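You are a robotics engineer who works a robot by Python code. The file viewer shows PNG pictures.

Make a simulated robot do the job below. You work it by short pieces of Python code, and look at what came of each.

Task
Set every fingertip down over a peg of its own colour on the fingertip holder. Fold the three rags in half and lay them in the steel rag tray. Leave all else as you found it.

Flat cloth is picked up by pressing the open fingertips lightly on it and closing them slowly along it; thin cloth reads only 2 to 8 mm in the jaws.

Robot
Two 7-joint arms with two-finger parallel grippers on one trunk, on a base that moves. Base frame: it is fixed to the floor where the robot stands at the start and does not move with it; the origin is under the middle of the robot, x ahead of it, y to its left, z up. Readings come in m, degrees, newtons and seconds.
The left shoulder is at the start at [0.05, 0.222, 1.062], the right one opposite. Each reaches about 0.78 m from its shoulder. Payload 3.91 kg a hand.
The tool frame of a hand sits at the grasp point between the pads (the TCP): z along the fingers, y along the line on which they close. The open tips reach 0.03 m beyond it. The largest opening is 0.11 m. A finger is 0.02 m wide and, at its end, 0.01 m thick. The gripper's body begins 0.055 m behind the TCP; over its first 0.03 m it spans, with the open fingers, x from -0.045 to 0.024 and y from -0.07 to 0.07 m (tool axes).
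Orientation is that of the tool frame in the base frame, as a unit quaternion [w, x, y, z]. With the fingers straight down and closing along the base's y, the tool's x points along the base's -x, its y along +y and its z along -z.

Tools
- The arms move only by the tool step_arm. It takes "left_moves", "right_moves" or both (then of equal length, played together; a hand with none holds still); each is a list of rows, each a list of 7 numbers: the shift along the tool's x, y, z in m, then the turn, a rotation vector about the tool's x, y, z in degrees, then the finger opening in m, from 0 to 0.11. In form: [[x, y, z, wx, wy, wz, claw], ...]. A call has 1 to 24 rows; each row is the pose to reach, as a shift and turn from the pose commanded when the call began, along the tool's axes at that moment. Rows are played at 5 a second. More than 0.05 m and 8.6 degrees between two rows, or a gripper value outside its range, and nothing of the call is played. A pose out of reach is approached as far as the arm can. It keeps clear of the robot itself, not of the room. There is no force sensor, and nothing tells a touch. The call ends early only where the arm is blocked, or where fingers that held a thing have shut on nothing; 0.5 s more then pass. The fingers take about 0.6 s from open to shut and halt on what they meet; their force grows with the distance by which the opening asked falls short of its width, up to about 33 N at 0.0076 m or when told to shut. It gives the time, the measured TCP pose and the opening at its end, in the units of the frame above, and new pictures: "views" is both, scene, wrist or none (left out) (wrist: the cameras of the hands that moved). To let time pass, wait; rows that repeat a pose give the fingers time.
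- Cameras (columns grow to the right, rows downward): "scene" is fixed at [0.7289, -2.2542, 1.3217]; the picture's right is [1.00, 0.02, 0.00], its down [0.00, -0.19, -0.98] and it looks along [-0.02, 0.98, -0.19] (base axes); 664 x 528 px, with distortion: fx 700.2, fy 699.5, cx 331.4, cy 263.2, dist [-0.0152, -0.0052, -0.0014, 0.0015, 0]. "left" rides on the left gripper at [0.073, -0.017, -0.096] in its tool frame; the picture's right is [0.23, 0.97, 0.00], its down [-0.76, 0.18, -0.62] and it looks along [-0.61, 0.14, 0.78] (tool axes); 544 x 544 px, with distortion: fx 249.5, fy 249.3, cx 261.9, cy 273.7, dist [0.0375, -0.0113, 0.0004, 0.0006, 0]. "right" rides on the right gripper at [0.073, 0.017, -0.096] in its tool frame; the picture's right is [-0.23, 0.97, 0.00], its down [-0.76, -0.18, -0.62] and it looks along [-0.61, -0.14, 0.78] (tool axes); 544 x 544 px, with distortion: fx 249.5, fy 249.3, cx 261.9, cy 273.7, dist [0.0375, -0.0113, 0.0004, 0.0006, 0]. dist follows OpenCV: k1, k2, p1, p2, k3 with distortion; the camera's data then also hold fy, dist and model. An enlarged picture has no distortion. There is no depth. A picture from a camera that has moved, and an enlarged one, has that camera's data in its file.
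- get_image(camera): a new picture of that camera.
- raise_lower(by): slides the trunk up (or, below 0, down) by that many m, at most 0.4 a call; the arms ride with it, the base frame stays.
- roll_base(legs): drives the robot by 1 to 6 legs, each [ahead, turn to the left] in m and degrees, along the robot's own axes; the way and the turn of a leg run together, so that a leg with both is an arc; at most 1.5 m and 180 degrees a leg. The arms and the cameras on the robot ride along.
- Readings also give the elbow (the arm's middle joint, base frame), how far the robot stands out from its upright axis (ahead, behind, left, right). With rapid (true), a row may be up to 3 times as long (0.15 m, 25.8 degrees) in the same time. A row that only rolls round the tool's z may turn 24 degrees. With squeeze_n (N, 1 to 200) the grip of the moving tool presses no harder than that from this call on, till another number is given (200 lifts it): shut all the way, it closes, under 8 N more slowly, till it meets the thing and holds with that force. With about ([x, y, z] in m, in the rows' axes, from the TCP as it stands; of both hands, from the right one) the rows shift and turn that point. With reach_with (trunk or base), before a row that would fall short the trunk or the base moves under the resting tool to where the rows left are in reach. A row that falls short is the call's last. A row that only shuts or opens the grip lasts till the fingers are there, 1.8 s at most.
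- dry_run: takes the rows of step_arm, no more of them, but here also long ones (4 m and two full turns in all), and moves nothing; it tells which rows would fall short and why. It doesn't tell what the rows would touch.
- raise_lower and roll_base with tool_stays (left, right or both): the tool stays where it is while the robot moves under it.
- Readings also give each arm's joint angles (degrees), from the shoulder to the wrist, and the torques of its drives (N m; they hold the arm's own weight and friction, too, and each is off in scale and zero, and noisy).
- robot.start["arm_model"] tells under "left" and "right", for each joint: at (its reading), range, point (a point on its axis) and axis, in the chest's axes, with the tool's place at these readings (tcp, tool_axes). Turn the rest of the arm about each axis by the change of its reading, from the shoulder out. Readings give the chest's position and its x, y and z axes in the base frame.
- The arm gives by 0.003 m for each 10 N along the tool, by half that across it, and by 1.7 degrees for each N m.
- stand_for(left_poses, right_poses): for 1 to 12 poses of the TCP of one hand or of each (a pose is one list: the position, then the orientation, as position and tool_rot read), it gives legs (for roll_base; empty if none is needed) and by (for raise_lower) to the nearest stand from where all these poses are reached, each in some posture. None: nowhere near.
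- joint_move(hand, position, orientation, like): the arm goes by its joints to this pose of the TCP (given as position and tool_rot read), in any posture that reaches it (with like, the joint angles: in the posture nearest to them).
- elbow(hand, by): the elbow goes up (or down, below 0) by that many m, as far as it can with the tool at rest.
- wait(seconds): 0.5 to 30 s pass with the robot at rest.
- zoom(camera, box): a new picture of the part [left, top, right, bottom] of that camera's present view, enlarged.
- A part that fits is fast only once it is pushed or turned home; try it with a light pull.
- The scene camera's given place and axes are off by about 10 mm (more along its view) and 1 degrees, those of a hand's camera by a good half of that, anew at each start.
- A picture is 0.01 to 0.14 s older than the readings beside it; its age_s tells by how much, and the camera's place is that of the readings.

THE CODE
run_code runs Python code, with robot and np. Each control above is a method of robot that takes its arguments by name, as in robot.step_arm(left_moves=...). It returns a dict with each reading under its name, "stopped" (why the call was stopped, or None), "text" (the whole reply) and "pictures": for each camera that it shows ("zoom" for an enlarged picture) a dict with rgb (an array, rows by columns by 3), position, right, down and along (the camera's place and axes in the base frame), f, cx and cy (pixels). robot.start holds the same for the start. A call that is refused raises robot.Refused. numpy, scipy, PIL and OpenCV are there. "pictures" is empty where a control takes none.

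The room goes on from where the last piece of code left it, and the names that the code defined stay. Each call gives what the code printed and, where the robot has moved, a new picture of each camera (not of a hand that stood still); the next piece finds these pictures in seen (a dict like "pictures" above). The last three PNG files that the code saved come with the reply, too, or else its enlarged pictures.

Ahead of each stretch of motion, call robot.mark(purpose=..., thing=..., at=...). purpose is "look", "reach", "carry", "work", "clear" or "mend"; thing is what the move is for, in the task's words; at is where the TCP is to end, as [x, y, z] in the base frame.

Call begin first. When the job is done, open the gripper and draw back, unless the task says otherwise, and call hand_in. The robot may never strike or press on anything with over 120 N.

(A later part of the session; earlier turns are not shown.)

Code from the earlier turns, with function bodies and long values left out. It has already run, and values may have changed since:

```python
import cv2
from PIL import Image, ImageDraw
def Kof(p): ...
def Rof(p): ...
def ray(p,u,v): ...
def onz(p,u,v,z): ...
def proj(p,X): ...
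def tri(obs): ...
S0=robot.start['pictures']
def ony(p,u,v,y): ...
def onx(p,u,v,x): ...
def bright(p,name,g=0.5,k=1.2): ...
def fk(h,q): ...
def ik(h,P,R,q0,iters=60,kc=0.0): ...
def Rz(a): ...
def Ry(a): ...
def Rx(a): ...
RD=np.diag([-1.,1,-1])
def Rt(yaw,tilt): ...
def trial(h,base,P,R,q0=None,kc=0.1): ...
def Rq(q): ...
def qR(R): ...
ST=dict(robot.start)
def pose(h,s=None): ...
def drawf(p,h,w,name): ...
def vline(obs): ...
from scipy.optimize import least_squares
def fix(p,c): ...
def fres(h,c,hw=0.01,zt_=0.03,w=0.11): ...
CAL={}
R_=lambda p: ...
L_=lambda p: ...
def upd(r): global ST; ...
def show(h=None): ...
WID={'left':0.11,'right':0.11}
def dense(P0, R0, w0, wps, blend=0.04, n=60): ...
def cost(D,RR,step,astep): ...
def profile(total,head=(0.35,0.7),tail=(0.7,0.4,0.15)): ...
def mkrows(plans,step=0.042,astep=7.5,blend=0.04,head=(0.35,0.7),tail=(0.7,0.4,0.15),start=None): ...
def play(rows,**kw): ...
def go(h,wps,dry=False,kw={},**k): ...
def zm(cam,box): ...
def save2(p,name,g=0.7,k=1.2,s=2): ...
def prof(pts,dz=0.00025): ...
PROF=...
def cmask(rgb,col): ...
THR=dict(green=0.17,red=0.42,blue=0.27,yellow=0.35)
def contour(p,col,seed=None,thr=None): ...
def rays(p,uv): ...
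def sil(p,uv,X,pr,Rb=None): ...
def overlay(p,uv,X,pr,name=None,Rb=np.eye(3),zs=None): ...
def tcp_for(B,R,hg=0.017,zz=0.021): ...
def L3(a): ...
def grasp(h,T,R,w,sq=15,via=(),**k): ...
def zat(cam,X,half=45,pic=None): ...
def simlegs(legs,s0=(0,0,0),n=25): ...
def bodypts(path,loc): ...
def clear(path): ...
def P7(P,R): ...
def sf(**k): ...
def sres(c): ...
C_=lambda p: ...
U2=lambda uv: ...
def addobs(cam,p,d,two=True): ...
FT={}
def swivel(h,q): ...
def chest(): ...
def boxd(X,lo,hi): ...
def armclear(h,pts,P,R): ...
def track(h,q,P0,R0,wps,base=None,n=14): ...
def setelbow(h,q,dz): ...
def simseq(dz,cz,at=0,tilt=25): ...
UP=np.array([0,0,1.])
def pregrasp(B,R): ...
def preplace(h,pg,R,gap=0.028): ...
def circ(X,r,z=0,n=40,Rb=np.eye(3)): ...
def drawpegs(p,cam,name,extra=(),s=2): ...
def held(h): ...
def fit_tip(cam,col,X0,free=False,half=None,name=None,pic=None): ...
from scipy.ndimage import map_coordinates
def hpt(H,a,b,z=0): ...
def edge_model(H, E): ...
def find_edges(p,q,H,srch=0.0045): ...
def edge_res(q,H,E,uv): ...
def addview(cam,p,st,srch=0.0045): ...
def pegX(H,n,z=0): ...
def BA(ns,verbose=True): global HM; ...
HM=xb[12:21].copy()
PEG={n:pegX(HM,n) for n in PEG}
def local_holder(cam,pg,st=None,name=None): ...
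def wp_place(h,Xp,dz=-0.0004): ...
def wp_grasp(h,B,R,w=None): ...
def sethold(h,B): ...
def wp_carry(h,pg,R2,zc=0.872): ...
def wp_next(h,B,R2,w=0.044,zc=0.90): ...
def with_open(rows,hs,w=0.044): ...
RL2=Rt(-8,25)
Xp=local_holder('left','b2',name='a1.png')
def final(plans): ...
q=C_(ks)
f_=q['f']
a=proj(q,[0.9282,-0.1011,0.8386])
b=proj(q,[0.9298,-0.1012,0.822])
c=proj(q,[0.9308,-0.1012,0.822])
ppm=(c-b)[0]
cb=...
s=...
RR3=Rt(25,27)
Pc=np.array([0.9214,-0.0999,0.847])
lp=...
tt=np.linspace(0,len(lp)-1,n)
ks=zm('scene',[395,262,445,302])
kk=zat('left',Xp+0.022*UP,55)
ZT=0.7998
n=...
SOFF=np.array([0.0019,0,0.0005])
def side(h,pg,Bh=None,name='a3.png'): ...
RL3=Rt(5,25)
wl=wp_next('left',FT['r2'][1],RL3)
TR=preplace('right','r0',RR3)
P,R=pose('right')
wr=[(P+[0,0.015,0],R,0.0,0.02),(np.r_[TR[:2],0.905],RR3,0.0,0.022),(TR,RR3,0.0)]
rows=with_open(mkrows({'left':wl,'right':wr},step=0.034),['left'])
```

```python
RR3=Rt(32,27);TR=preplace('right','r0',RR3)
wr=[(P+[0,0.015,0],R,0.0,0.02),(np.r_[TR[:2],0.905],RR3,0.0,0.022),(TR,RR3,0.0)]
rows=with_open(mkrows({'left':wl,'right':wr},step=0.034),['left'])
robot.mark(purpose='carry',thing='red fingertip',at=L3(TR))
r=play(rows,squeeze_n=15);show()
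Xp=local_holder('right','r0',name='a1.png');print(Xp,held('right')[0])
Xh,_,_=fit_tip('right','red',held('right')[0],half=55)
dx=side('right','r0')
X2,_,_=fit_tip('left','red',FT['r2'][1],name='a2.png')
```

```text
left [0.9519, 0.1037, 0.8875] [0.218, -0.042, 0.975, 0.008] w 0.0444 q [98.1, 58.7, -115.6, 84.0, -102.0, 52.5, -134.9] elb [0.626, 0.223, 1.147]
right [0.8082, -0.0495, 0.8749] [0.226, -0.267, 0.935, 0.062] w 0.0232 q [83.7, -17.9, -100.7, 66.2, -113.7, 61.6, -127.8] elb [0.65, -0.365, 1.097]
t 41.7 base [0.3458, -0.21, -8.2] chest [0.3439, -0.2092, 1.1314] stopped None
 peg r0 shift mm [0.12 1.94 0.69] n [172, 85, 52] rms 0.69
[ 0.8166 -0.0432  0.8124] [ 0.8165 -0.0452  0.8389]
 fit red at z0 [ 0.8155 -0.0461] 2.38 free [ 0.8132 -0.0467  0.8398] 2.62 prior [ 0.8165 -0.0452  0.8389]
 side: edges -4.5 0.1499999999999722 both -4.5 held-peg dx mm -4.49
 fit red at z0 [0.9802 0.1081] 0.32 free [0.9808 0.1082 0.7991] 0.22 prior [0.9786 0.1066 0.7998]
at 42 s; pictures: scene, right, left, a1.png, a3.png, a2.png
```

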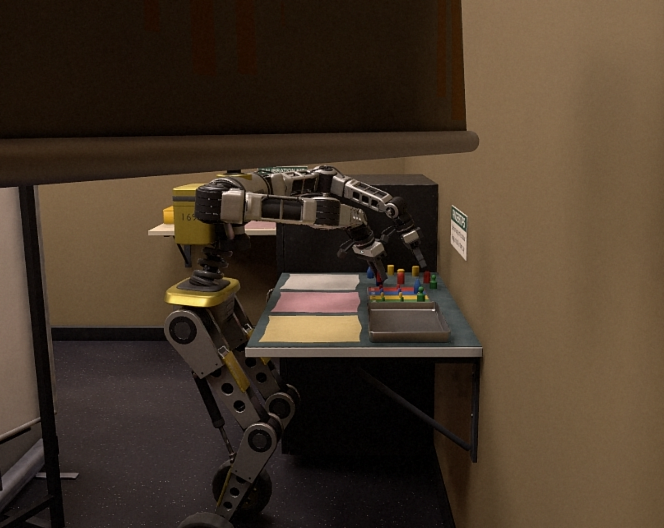

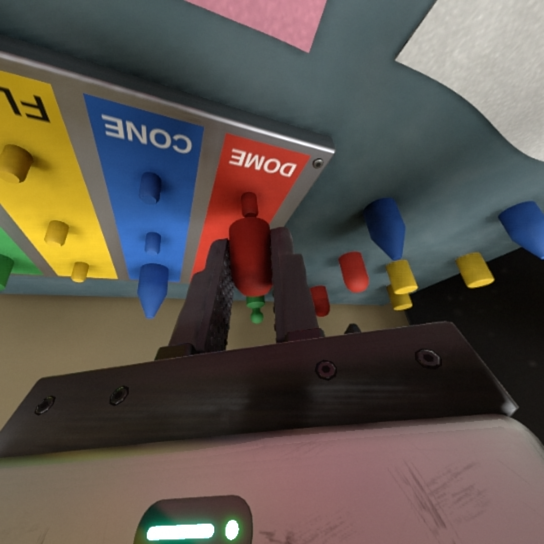

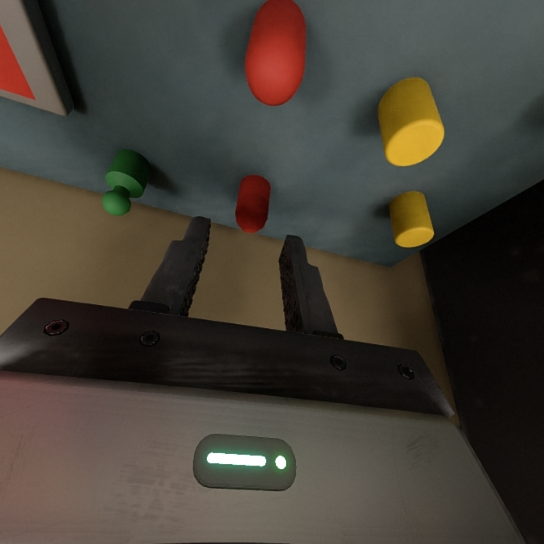

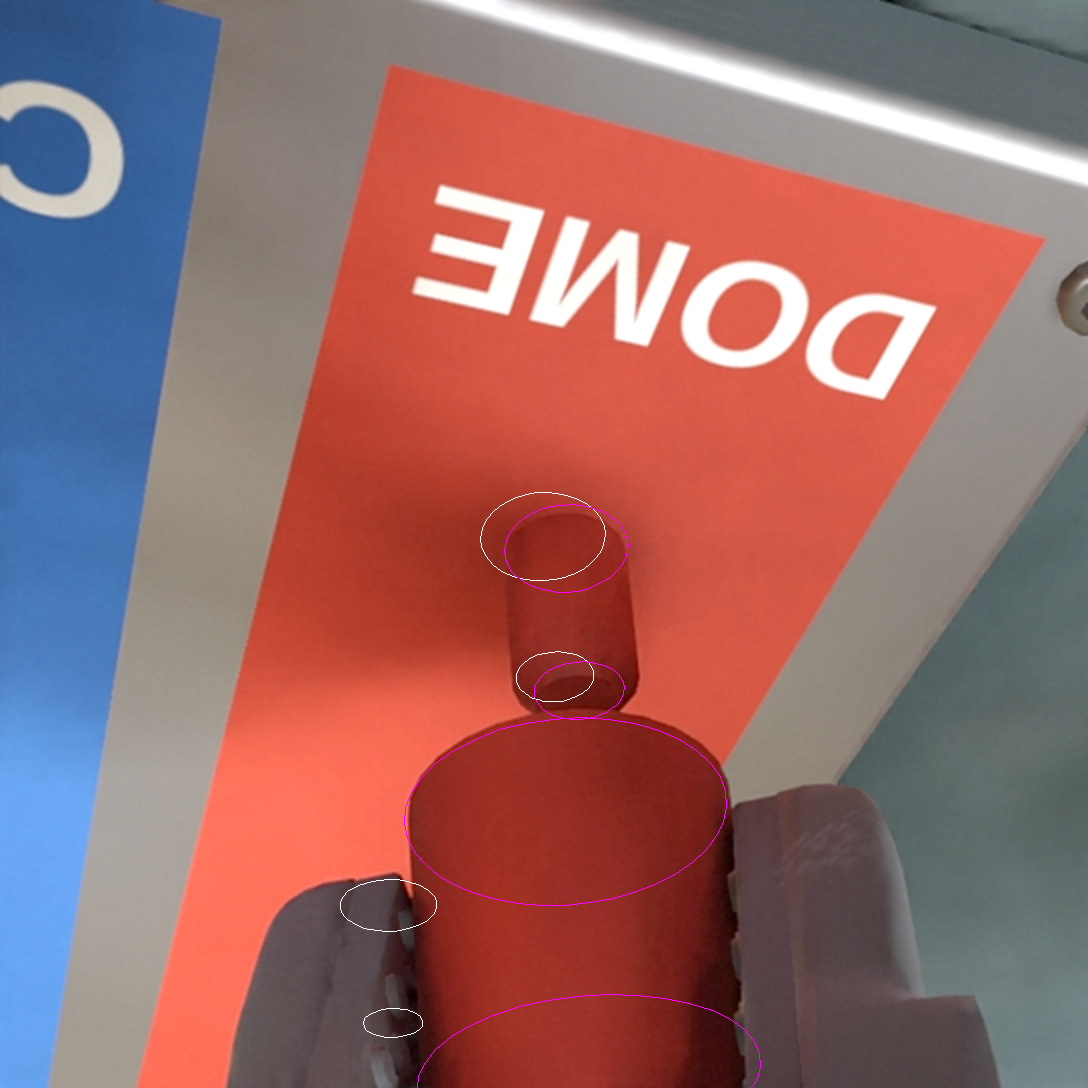

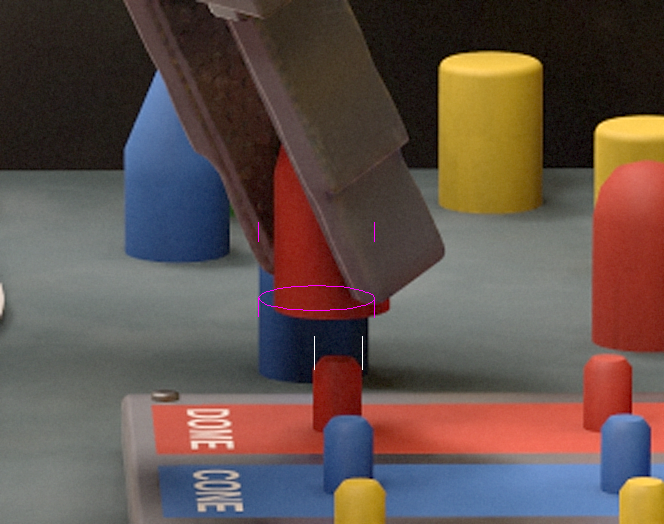

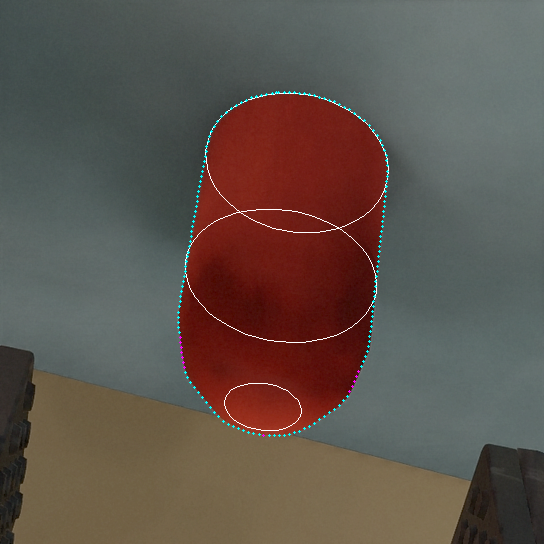

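```python
def arcfit(p,q,X,r,hs,rng=0.003):
    # best shift (along, across the view) of an upright cylinder's near base arc and sides
    img=cv2.GaussianBlur(np.log(p['rgb'].astype(np.float32)+8),(0,0),1.0)
    e=X-q['position'];e[2]=0;e/=np.linalg.norm(e);l=np.cross(UP,e)
    th=np.radians(np.linspace(-75,75,31));N=-np.cos(th)[:,None]*e+np.sin(th)[:,None]*l;Z=np.zeros(len(th))
    for sg in(-1,1):
        for z in hs: N=np.vstack([N,sg*l-e*r/0.12]);Z=np.r_[Z,z]
    K=Kof(q);Rc=Rof(q)
    def pj(Y):
        c=(Y-q['position'])@Rc.T;return c[...,:2]/c[...,2:]*q['f']+[q['cx'],q['cy']]
    def score(D):
        Y=X+D[:,None,0:1]*e+D[:,None,1:2]*l+Z[None,:,None]*UP;o=[]
        for rr in(r-0.0003,r+0.0003):
            uv=pj(Y+rr*N[None]);o.append(np.stack([map_coordinates(img[...,j],[uv[...,1],uv[...,0]],order=1,mode='nearest') for j in range(3)],-1))
        return np.sqrt(np.minimum(np.linalg.norm(o[0]-o[1],axis=-1),0.6)).mean(1)
    g=np.arange(-rng,rng+1e-6,0.0001);D=np.array([(a,b) for a in g for b in g]);sc_=score(D);m=sc_>sc_.max()-0.01;d=(D[m]*sc_[m,None]).sum(0)/sc_[m].sum()
    return X+d[0]*e+d[1]*l,d
def side(h,pg,Bh,col,name=None):
    X=PEG[pg]+SOFF;c=proj(C_(S0['scene']),Bh+SOFF+0.006*UP);u,v=int(c[0]),int(c[1])
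    p=zm('scene',[u-16,v-13,u+17,v+13]);q=C_(p);img=cv2.GaussianBlur(np.log(p['rgb'].astype(np.float32)+8),(0,0),1.5)
    ms=[np.clip(cmask(p['rgb'],col)/THR[col]/1.4,0,1)]
    B=Bh+SOFF;ex=np.cross(B-q['position'],UP);ex/=np.linalg.norm(ex);ds=np.arange(-0.0035,0.00351,0.00005);sc_=[]
    for sg,zs in((-1,np.linspace(0.0,0.007,8)),(1,np.linspace(0.0,0.007,8))):
        g=0
        for z in zs:
            a=proj(q,B+z*UP+(ds[:,None]+sg*0.0116)*ex);b=proj(q,B+z*UP+(ds[:,None]+sg*0.0124)*ex)
            S=lambda uv:np.array([map_coordinates(img[...,j],[uv[:,1],uv[:,0]],order=1) for j in range(3)]).T
            g=g+np.minimum(np.linalg.norm(S(a)-S(b),axis=1),1.0)*map_coordinates(ms[0],[a[:,1],a[:,0]],order=1)**2
        sc_.append(g)
    tot=np.sqrt(sc_[0]*sc_[1])+0.1*(sc_[0]+sc_[1]);d=ds[tot>tot.max()*0.95].mean();Bs=B+d*ex
    im=Image.fromarray(np.clip((p['rgb']/255.)**0.7*255*1.2,0,255).astype('uint8'));dr=ImageDraw.Draw(im)
    for Y,r_,z0,z1,cl in((Bs,0.012,-0.005,-0.001,(255,0,255)),(Bs,0.012,0.010,0.014,(255,0,255)),(X,0.005,0.012,0.019,(255,255,255))):
        for sg in(-1,1): dr.line([tuple(a) for a in proj(q,[Y+sg*r_*ex+z0*UP,Y+sg*r_*ex+z1*UP])],fill=cl)
    return (Bs-X)[0],im
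def align(h,pg,col):
    Xp=local_holder(h,pg);Bh,_=held(h)
    p=zat(h,Xp+0.018*UP,45);q=fix(p,CAL[h])
    Xa,d1=arcfit(p,q,Xp,0.005,np.linspace(0.002,0.011,8),0.002);Ba,d2=arcfit(p,q,Bh,0.012,[0.001,0.002,0.003],0.0025)
    im=Image.fromarray(np.clip((p['rgb']/255.)**0.7*255*1.2,0,255).astype('uint8'));dr=ImageDraw.Draw(im)
    for C in(circ(Xa,0.005),circ(Xa,0.0035,0.015),circ(Ba,0.012)):
        for u,v in proj(q,C): dr.ellipse([u-1,v-1,u+1,v+1],fill=(255,255,255))
    dx,im2=side(h,pg,Ba,col)
    out=Image.new('RGB',(544+664,544));out.paste(im,(0,0));out.paste(im2,(544,0));out.save('al.png')
    rel=Ba-Xa;v=Ba-q['position'];v/=v[0];rel2=rel+v*(dx-rel[0])
    print(' arc shifts mm peg',np.round(d1*1000,2),'held',np.round(d2*1000,2),'| hand camera rel',np.round(rel*1000,2),'| side dx',round(dx*1000,2),'| combined',np.round(rel2*1000,2))
    return rel,rel2
rel,rel2=align('right','r0','red')
```

```text
 peg r0 shift mm [0.12 1.94 0.69] n [172, 85, 52] rms 0.7
 arc shifts mm peg [ 0.8  -0.17] held [-0.84  0.22] | hand camera rel [-1.79 -2.19 26.48] | side dx -1.49 | combined [-1.49 -2.07 26.26]
at 42 s; pictures: al.png
```

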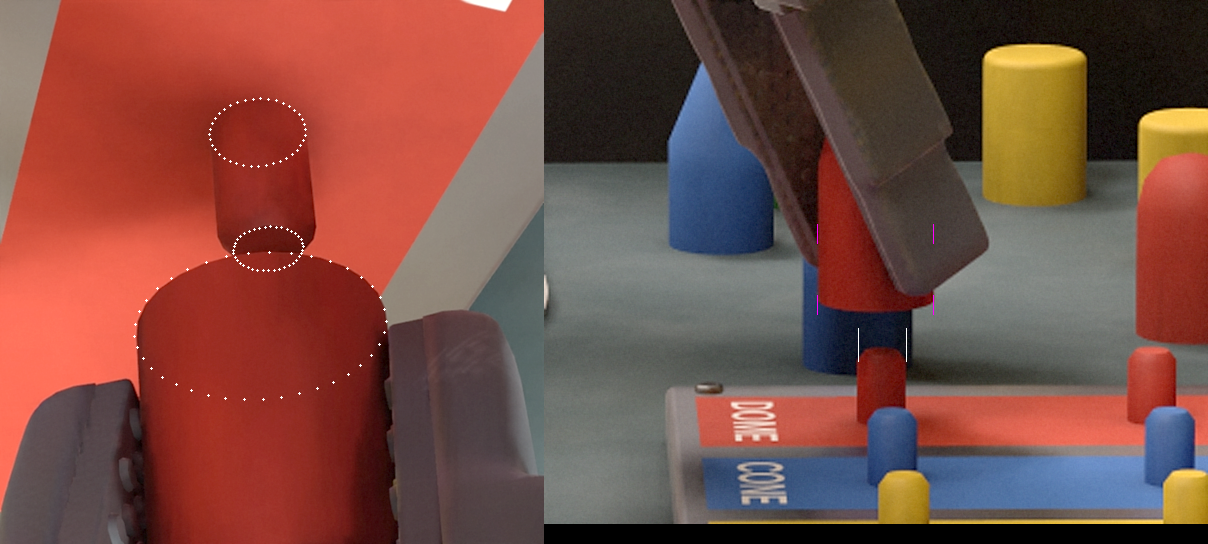

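```python
def wp_place2(h,rel,dz=-0.0006):
    P,R=pose(h);d=-np.array(rel)+dz*UP
    return [(P+[d[0],d[1],-max(rel[2]-0.0205,0.002)],R,0.0,0.002),(P+d,R,0.0)]
FT['r2']=('red',np.array([0.9803,0.1081,ZT]))
wr=wp_place2('right',[-0.0014,-0.00205,0.0263])
robot.mark(purpose='carry',thing='red fingertip',at=L3(wr[-1][0]))
r=final({'right':wr,'left':wp_grasp('left',FT['r2'][1],RL3)});show();print(np.array(ST['right_position'])-wr[-1][0])
Bx,_,_=fit_tip('left','red',FT['r2'][1],name='a2.png',half=55)
ks=zm('scene',[360,262,410,302]);save2(ks,'a3.png',s=1)
```

```text
left [0.9709, 0.1076, 0.8363] [0.216, -0.042, 0.975, 0.009] w 0.0232 q [90.2, 53.3, -115.3, 73.9, -100.5, 45.7, -137.8] elb [0.646, 0.203, 1.123]
right [0.8092, -0.0473, 0.8487] [0.226, -0.267, 0.935, 0.062] w 0.0232 q [80.7, -19.1, -103.0, 63.1, -115.2, 59.0, -128.0] elb [0.646, -0.359, 1.083]
t 44.8 base [0.3458, -0.21, -8.2] chest [0.3438, -0.2092, 1.1314] stopped None
[-0.0004  0.0001  0.0007]
 fit red at z0 [0.9797 0.1084] 1.01 free [0.9805 0.1085 0.7992] 0.95 prior [0.9803 0.1081 0.7998]
at 45 s; pictures: scene, right, left, a2.png, a3.png
```

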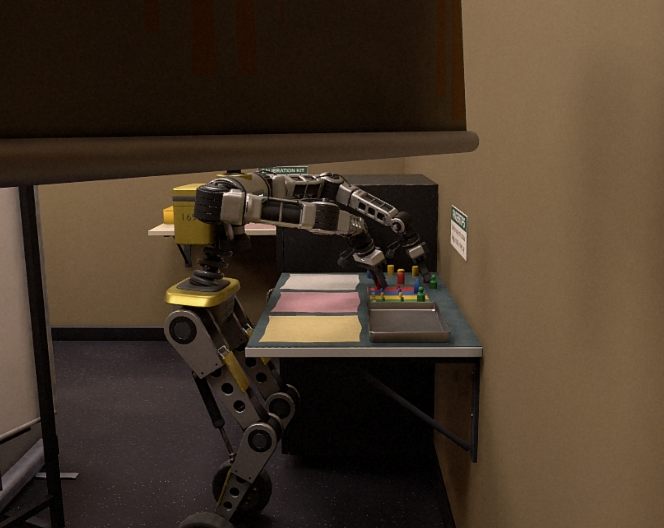

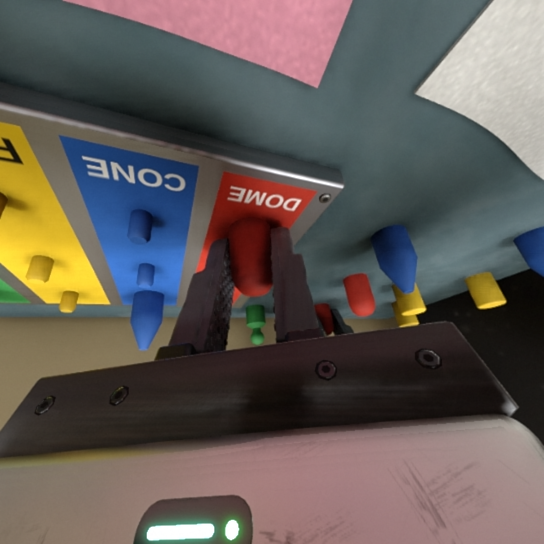

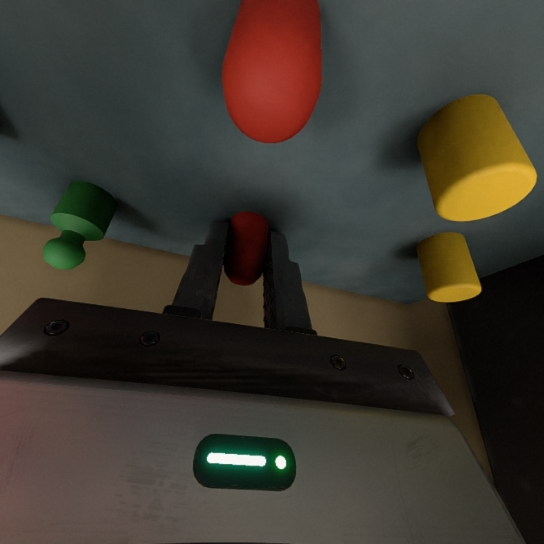

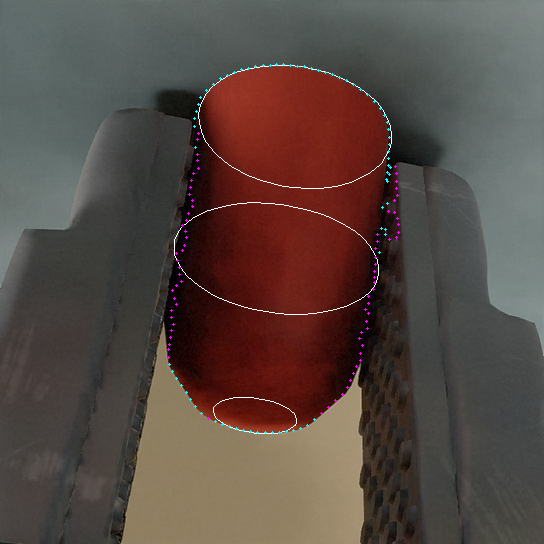

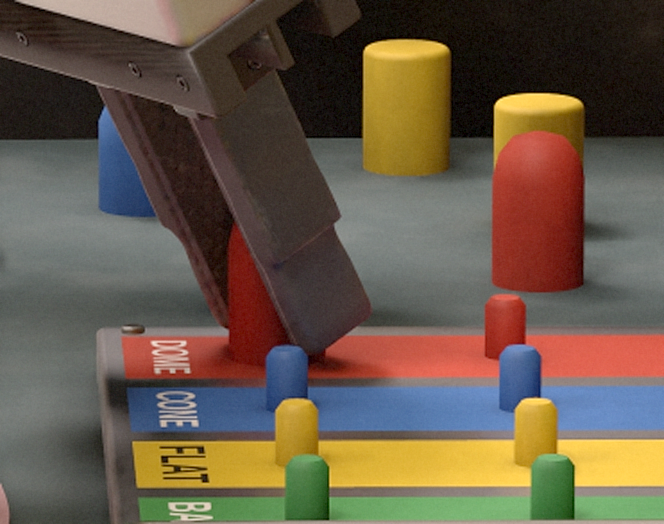

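```python
sethold('left',np.array([0.9799,0.1084,ZT]));WID['left']=0.0;WID['right']=0.044
P,R=pose('right');A=P-0.025*R[:,2];A[2]=0.91
RGR=Rz(-90)@RD;RGL=Rz(90)@RD
wr=[(A,R,0.044,0.025),(np.array([0.63,-0.53,0.935]),Rz(-82)@RD,0.06,0.03),(np.array([0.62,-0.555,0.92]),RGR,0.06)]
RL4=Rt(-4,25);wl=wp_carry('left','r2',RL4)
rows=with_open(mkrows({'left':wl,'right':wr},step=0.044,astep=8.2),['right']);print(len(rows['left_moves']))
print(track('right',np.array(ST['right_joint angles']),*pose('right'),wr)[::2],track('left',np.array(ST['left_joint angles']),*pose('left'),wl)[::2])
print(robot.dry_run(**rows)['text'])
```

```text
hold left [0.0072 0.     0.0369]
21
(array([ 86.7999,  79.5339, -91.3815, 129.7154, -93.3488,  86.8871, -47.9278]), array([0.3128, 0.1941]), np.float64(3.6300810788302265)) (array([  96.5869,   46.2539, -114.9586,   95.186 , -110.693 ,   55.7408, -117.3375]), array([0.0544, 0.0466]), np.float64(31.616930049980056))
every row is in reach
at 45 s; pictures: scene
```

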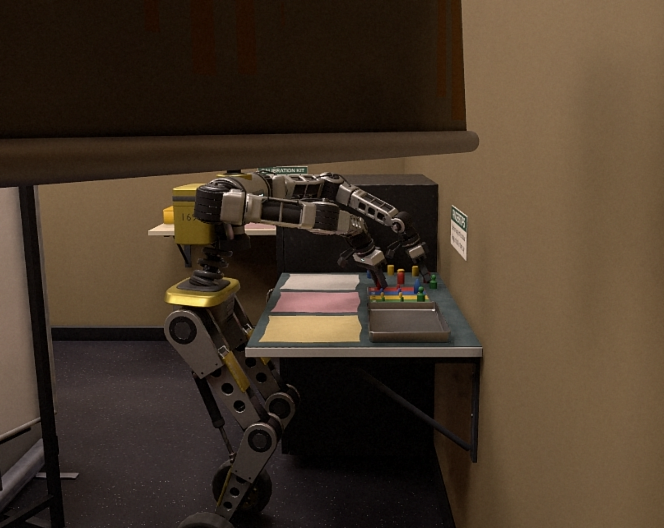

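```python
robot.mark(purpose='carry',thing='red fingertip',at=L3(wl[-1][0]))
r=play(rows,squeeze_n=15);show()
rel,rel2=align('left','r2','red')
```

```text
left [0.9189, -0.0446, 0.8753] [0.215, 0.033, 0.976, -0.006] w 0.0232 q [97.3, 45.6, -115.9, 94.9, -110.1, 55.4, -117.1] elb [0.671, 0.171, 1.15]
right [0.6224, -0.5556, 0.9198] [-0.002, 0.705, 0.709, -0.003] w 0.0603 q [86.1, 79.3, -90.5, 129.1, -93.0, 87.4, -48.5] elb [0.396, -0.733, 1.1261]
t 49.7 base [0.3458, -0.21, -8.2] chest [0.3439, -0.2091, 1.1307] stopped None
 peg r2 shift mm [ 1.2   0.12 -0.87] n [124, 58, 41] rms 0.4
 arc shifts mm peg [ 0.2 -0. ] held [-0.25  0.05] | hand camera rel [-2.08 -0.12 27.94] | side dx -0.41 | combined [-0.41 -0.1  26.64]
at 50 s; pictures: scene, right, left, al.png
```

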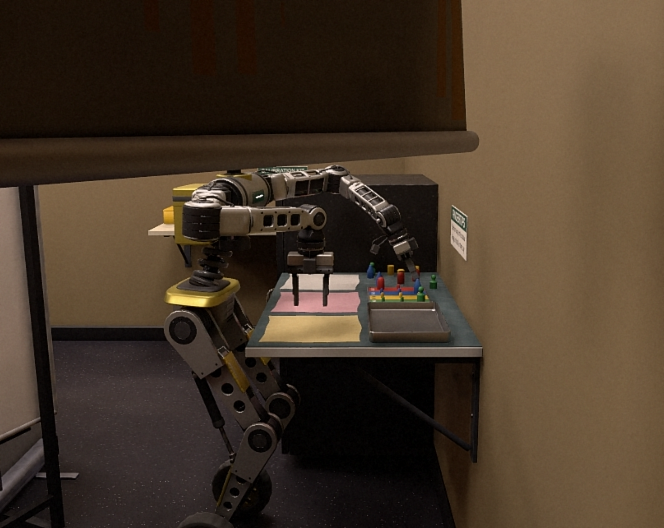

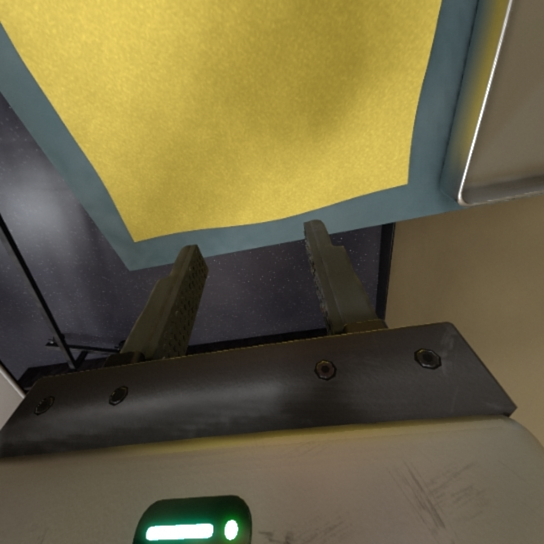

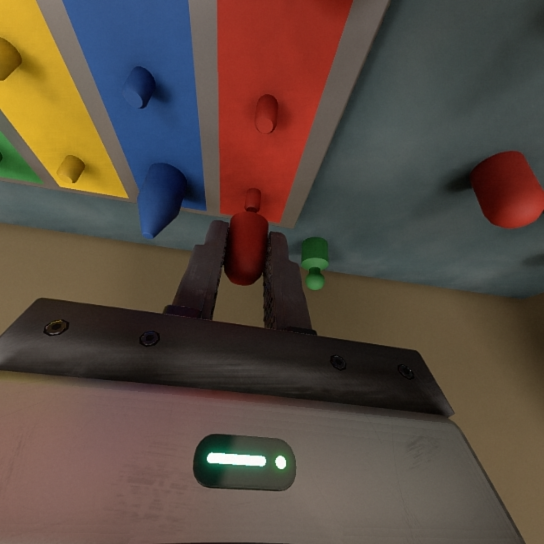

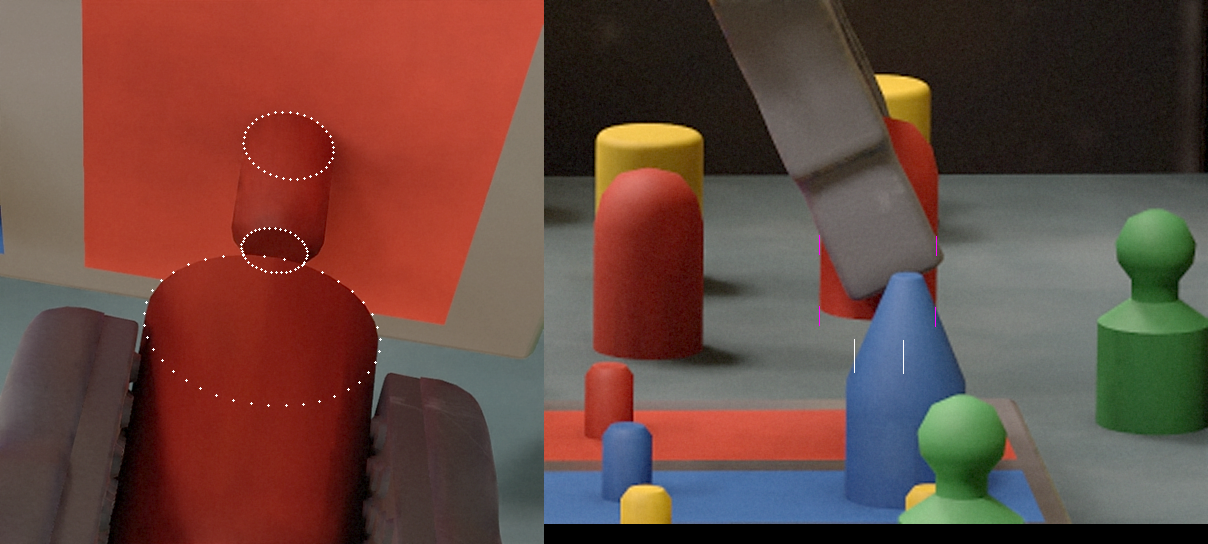

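```python
def place(h,rel,col):
    w=wp_place2(h,rel);robot.mark(purpose='carry',thing=col+' fingertip',at=L3(w[-1][0]))
    r=final({h:w});e=np.array(ST[h+'_position'])-w[-1][0];print(' placed, TCP off by mm',np.round(e*1000,1),'width',ST[h+'_width'])
    return abs(e[2])<0.0028 and not r['stopped']
ok=place('left',rel2,'red')
if ok:
    robot.mark(purpose='clear',thing='red fingertip',at=L3(np.array(ST['left_position'])+0.1*UP))
    play({'left_moves':[[0,0,0,0,0,0,0.044]]})
    upd(robot.raise_lower(by=0.10));show()
    RL=Rt(0,25);T=pregrasp(FT['g2'][1],RL)
    w=[(T+[-0.008,-0.004,0.03],RL,0.044,0.03),(T,RL,0.044)]
    robot.mark(purpose='reach',thing='green fingertip',at=L3(T))
    go('left',w,step=0.036);show('left')
    X,_,_=fit_tip('left','green',FT['g2'][1],name='a2.png')
ks=zm('scene',[365,255,445,315]);save2(ks,'a3.png',s=1)
```

```text
placed, TCP off by mm [ 0.6 -0.   0.3] width 0.0232
left [0.9199, -0.0444, 0.9477] [0.215, 0.034, 0.976, -0.007] w 0.0442 q [93.8, 44.4, -116.9, 92.8, -112.9, 52.3, -115.6] elb [0.675, 0.166, 1.238]
right [0.6224, -0.5559, 1.0191] [-0.003, 0.705, 0.709, -0.002] w 0.0603 q [87.2, 79.4, -92.1, 129.0, -93.2, 86.7, -48.6] elb [0.396, -0.733, 1.228]
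t 53.2 base [0.3459, -0.21, -8.2] chest [0.3439, -0.2092, 1.2324] stopped None
left [0.9625, 0.0184, 0.8898] [0.218, 0.002, 0.976, 0.001] w 0.0442 q [85.2, 43.4, -116.8, 75.2, -109.1, 42.5, -125.7] elb [0.676, 0.162, 1.204]
t 54.9 base [0.3458, -0.21, -8.2] chest [0.3438, -0.2092, 1.2324] stopped None
 fit green at z0 [0.9924 0.0187] 0.15 free [0.9921 0.0187 0.8001] 0.2 prior [0.9904 0.0186 0.7998]
at 55 s; pictures: scene, right, left, a2.png, a3.png
```

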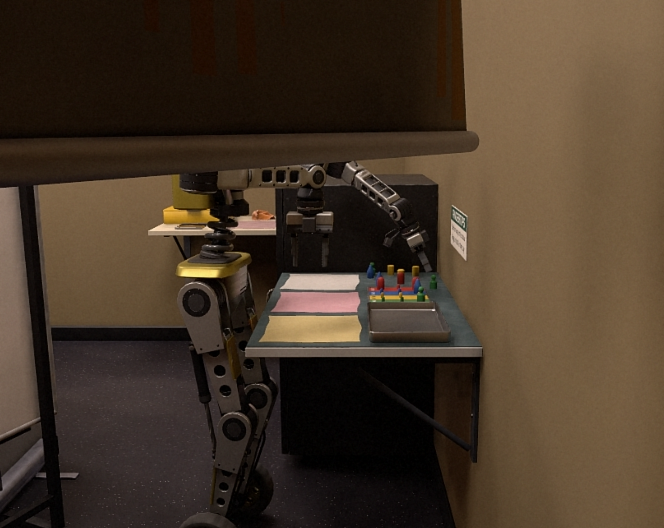

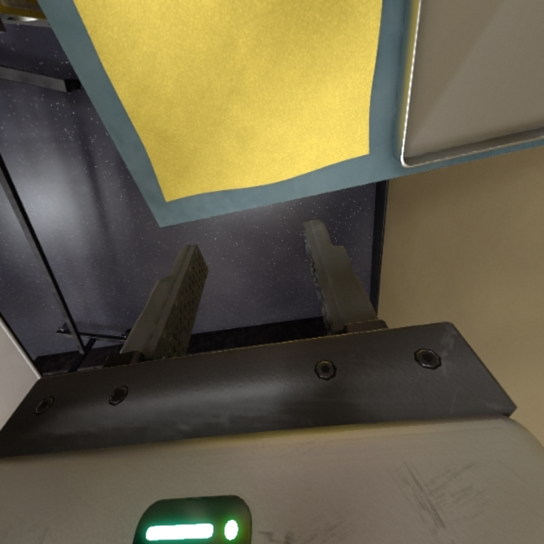

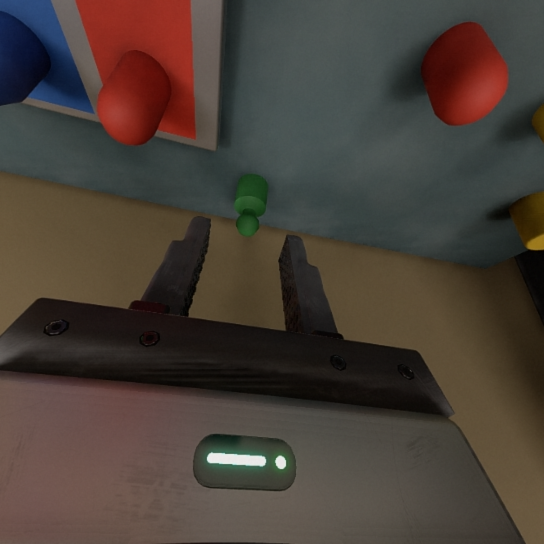

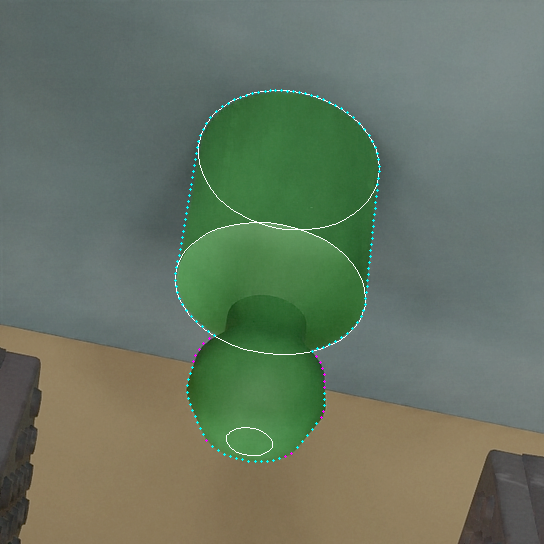

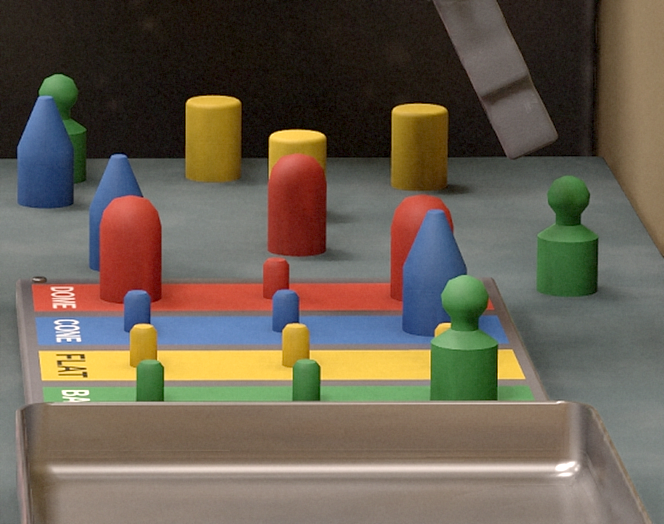

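```python
def pickcarry(n,X,R,pg,yaw2,h='left'):
    col=FT[n][0];robot.mark(purpose='reach',thing=col+' fingertip',at=L3(tcp_for(X,R)))
    r=final({h:wp_grasp(h,X,R)});P,Rm=pose(h);print(' gripped',ST[h+'_width'],'off mm',np.round((P-tcp_for(X,R))*1000,1),'elbow',ST[h+'_elbow'])
    if r['stopped'] or not 0.021<ST[h+'_width']<0.0245: print('NOT HELD');return None,None
    B=X-Rm[:,1]*(Rm[:,1]@(X+0.017*UP-P));B[2]=ZT;sethold(h,B)
    R2=Rt(yaw2,25);w=wp_carry(h,pg,R2);robot.mark(purpose='carry',thing=col+' fingertip',at=L3(w[-1][0]))
    go(h,w,step=0.036);show(h);return align(h,pg,col)
def placego(rel,col,n,yaw,h='left'):
    if not place(h,rel,col): print('NOT SEATED');return None,None
    R=Rt(yaw,25);WID[h]=0.044;w=wp_next(h,FT[n][1],R,zc=0.905)
    T=tcp_for(FT[n][1],R);tk=track(h,np.array(ST[h+'_joint angles']),*pose(h),w+[(T,R,0.044)]);print(' next: q',np.round(tk[0]),'elbow',tk[1][3],'clear',tk[2],'jm',round(tk[4]))
    if tk[2].min()<0.015: WID[h]=0.0;print('TOO CLOSE');return None,None
    robot.mark(purpose='reach',thing=FT[n][0]+' fingertip',at=L3(w[-1][0]))
    play(with_open(mkrows({h:w},step=0.036),[h]));show(h)
    X,_,_=fit_tip(h,FT[n][0],FT[n][1],name='a2.png');ks=zm('scene',[365,255,445,315]);save2(ks,'a3.png',s=1);return X,R
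rel,rel2=pickcarry('g2',X,RL,'g1',-12)
```

```text
gripped 0.0232 off mm [-0.4 -0.1 -0.3] elbow [0.687, 0.128, 1.166]
 hold left [0.0066 0.     0.0363]
left [0.8639, -0.2108, 0.8755] [0.217, 0.101, 0.971, -0.023] w 0.0232 q [83.3, 19.7, -116.9, 87.4, -124.7, 54.0, -97.3] elb [0.716, 0.047, 1.19]
t 60.8 base [0.3458, -0.21, -8.2] chest [0.3439, -0.2092, 1.2324] stopped None
 peg g1 shift mm [ 1.35 -0.56 -1.07] n [185, 101, 54] rms 0.53
 arc shifts mm peg [0.11 0.11] held [-0.19 -0.14] | hand camera rel [-1.06  0.39 29.2 ] | side dx 0.56 | combined [ 0.56  0.18 27.97]
at 61 s; pictures: scene, left, al.png
```

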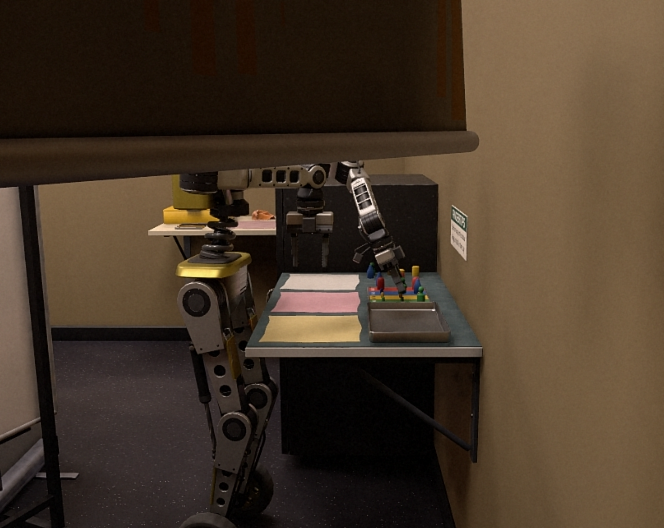

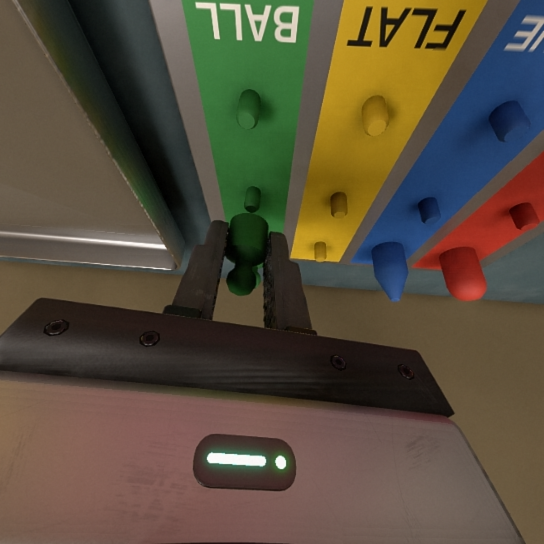

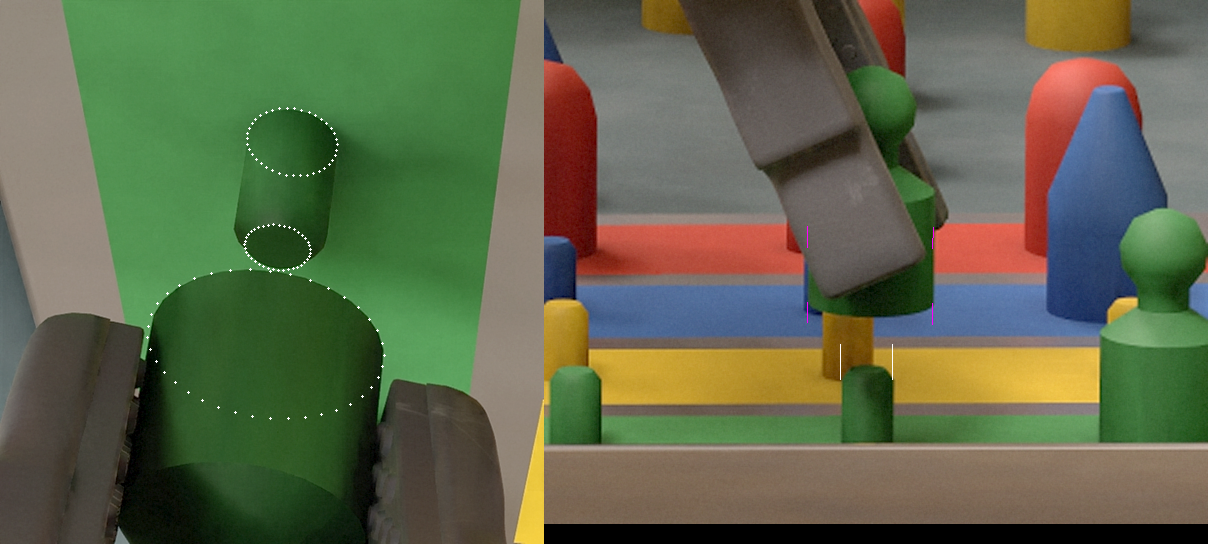

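```python
X,RL=placego(rel2,'green','y3',15)
```

```text
placed, TCP off by mm [-0.1  0.3  0.6] width 0.0232
 next: q [  78.   55. -121.   58.  -92.   30. -142.] elbow [0.6362 0.2083 1.1828] clear [0.0391 0.0705] jm 23
left [0.9261, 0.2123, 0.8874] [0.214, -0.124, 0.969, 0.027] w 0.0442 q [87.4, 62.8, -122.1, 72.8, -100.4, 36.8, -135.7] elb [0.609, 0.237, 1.214]
t 66.0 base [0.3458, -0.21, -8.2] chest [0.3438, -0.2091, 1.2316] stopped None
 fit yellow at z0 [0.9516 0.2221] 0.4 free [0.9534 0.2228 0.7979] 0.12 prior [0.9518 0.219  0.7998]
at 66 s; pictures: scene, left, a2.png, a3.png
```

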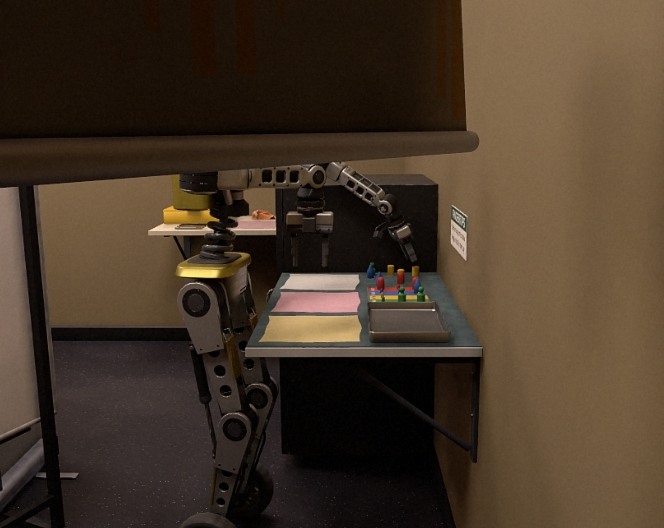

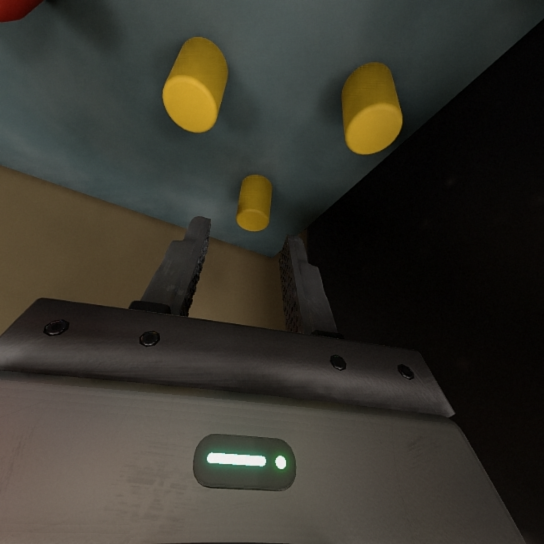

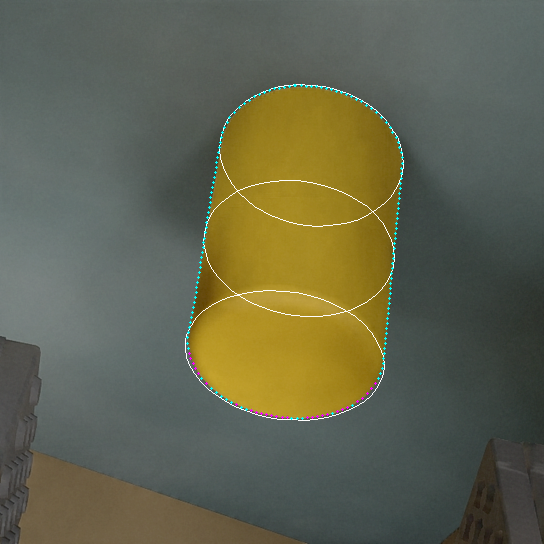

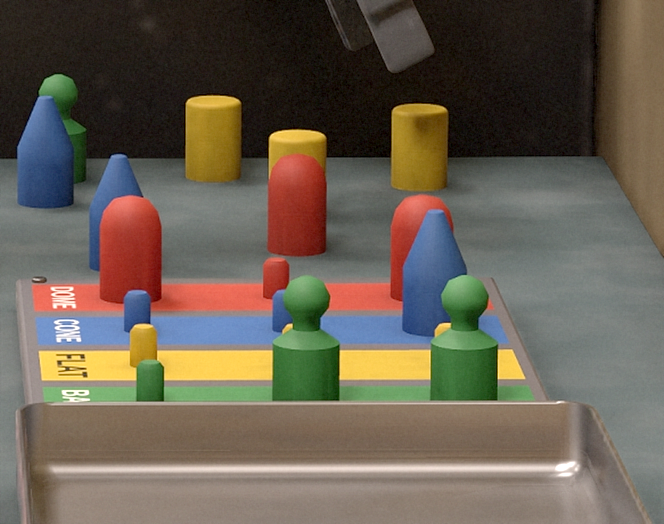

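```python
def placego(rel,col,n,yaw,h='left',w1=0.044):
    if not place(h,rel,col): print('NOT SEATED');return None,None
    R=Rt(yaw,25);WID[h]=0.036;w=wp_next(h,FT[n][1],R,w=w1,zc=0.905);w[0]=(w[0][0],w[0][1],0.036,w[0][3])
    T=tcp_for(FT[n][1],R);tk=track(h,np.array(ST[h+'_joint angles']),*pose(h),w+[(T,R,0.044)]);print(' next: q',np.round(tk[0]),'elbow',tk[1][3],'clear',tk[2],'jm',round(tk[4]))
    if tk[2].min()<0.015: WID[h]=0.0;print('TOO CLOSE');return None,None
    robot.mark(purpose='reach',thing=FT[n][0]+' fingertip',at=L3(w[-1][0]))
    play(with_open(mkrows({h:w},step=0.036),[h],0.036));show(h)
    X,_,_=fit_tip(h,FT[n][0],FT[n][1],name='a2.png');ks=zm('scene',[365,255,445,315]);save2(ks,'a3.png',s=1);return X,R
rel,rel2=pickcarry('y3',X,RL,'y2',-4)
```

```text
gripped 0.0232 off mm [-0.2 -0.6  0.3] elbow [0.634, 0.21, 1.18]
 hold left [0.0069 0.     0.0368]
left [0.9206, -0.1561, 0.8753] [0.216, 0.031, 0.976, -0.008] w 0.0232 q [84.7, 22.6, -119.0, 77.8, -117.2, 49.3, -102.3] elb [0.715, 0.062, 1.197]
t 72.8 base [0.3458, -0.21, -8.2] chest [0.3438, -0.2092, 1.2323] stopped None
 peg y2 shift mm [ 1.38 -0.29 -1.21] n [158, 90, 54] rms 0.52
 arc shifts mm peg [0.38 0.04] held [-0.12 -0.16] | hand camera rel [-0.43  0.14 28.5 ] | side dx 1.7 | combined [ 1.7   0.17 26.87]
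at 73 s; pictures: scene, left, al.png
```

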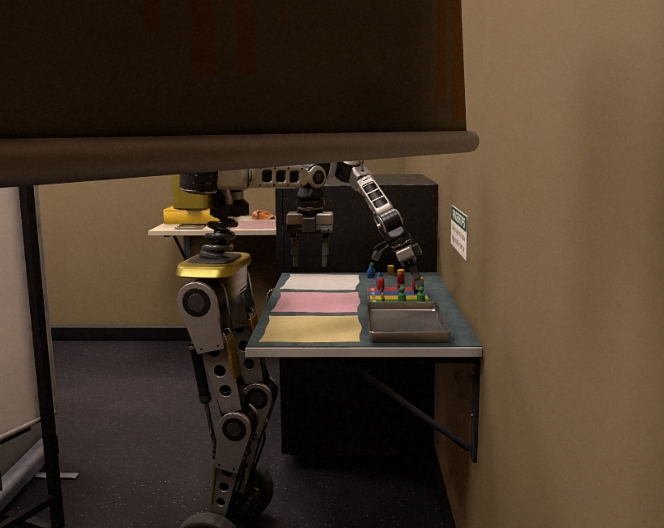

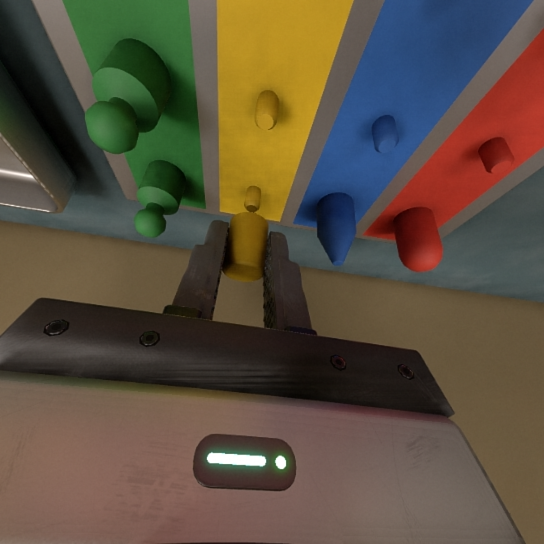

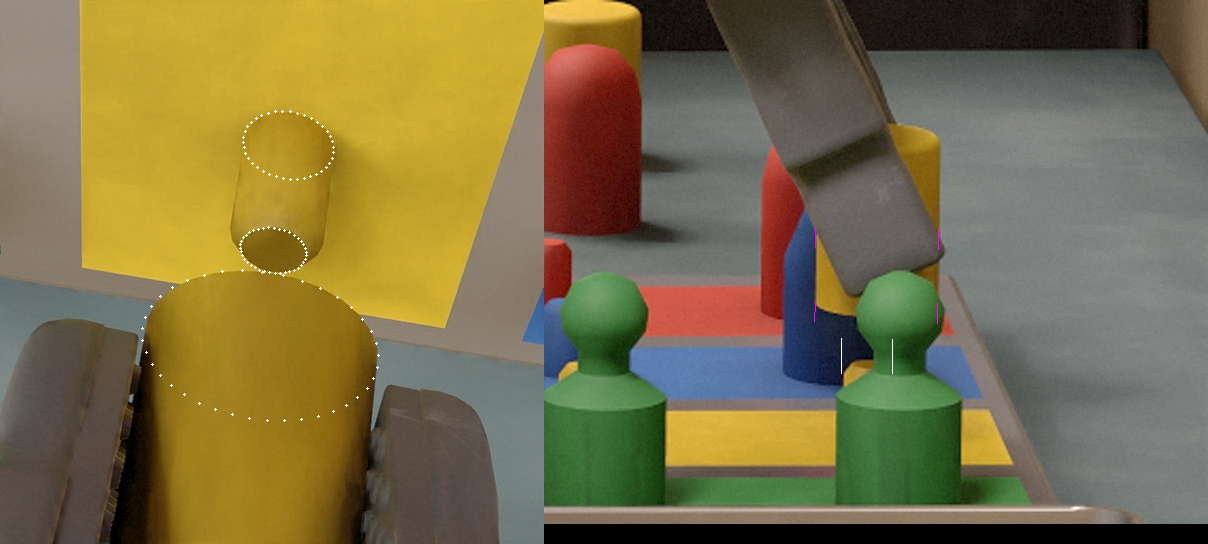

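```python
X,RL=placego(np.array([0.00135,0.00017,0.0271]),'yellow','y2',12)
if X is not None: rel,rel2=pickcarry('y2',X,RL,'y1',-4)
```

```text
placed, TCP off by mm [0.2 0.1 0.5] width 0.0232
 next: q [  85.   61. -129.   83. -119.   31. -112.] elbow [0.6162 0.231  1.206 ] clear [0.0634 0.0984] jm 18
left [0.8676, 0.1573, 0.889] [0.217, -0.098, 0.971, 0.025] w 0.0421 q [89.9, 69.9, -123.4, 95.1, -120.9, 42.1, -116.0] elb [0.579, 0.258, 1.2199]
t 77.5 base [0.3458, -0.21, -8.2] chest [0.3438, -0.2091, 1.2317] stopped None
 fit yellow at z0 [0.8954 0.1654] 0.39 free [0.8973 0.166  0.7979] 0.11 prior [0.895  0.1631 0.7998]
 gripped 0.0229 off mm [ 0.3 -0.3  0.4] elbow [0.61, 0.235, 1.198]
 hold left [0.0074 0.     0.0367]
left [0.8629, -0.1559, 0.8762] [0.215, 0.036, 0.976, -0.01] w 0.0229 q [82.1, 28.5, -115.3, 93.1, -128.2, 56.9, -92.7] elb [0.706, 0.091, 1.188]
t 83.7 base [0.3458, -0.21, -8.2] chest [0.3438, -0.2091, 1.2337] stopped None
 peg y1 shift mm [ 1.52 -0.32 -1.02] n [204, 115, 59] rms 0.67
 arc shifts mm peg [-0.01  0.09] held [-0.08 -0.1 ] | hand camera rel [-2.53  0.31 29.12] | side dx -0.95 | combined [-0.95  0.31 27.91]
at 84 s; pictures: scene, left, a2.png, a3.png, al.png
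```

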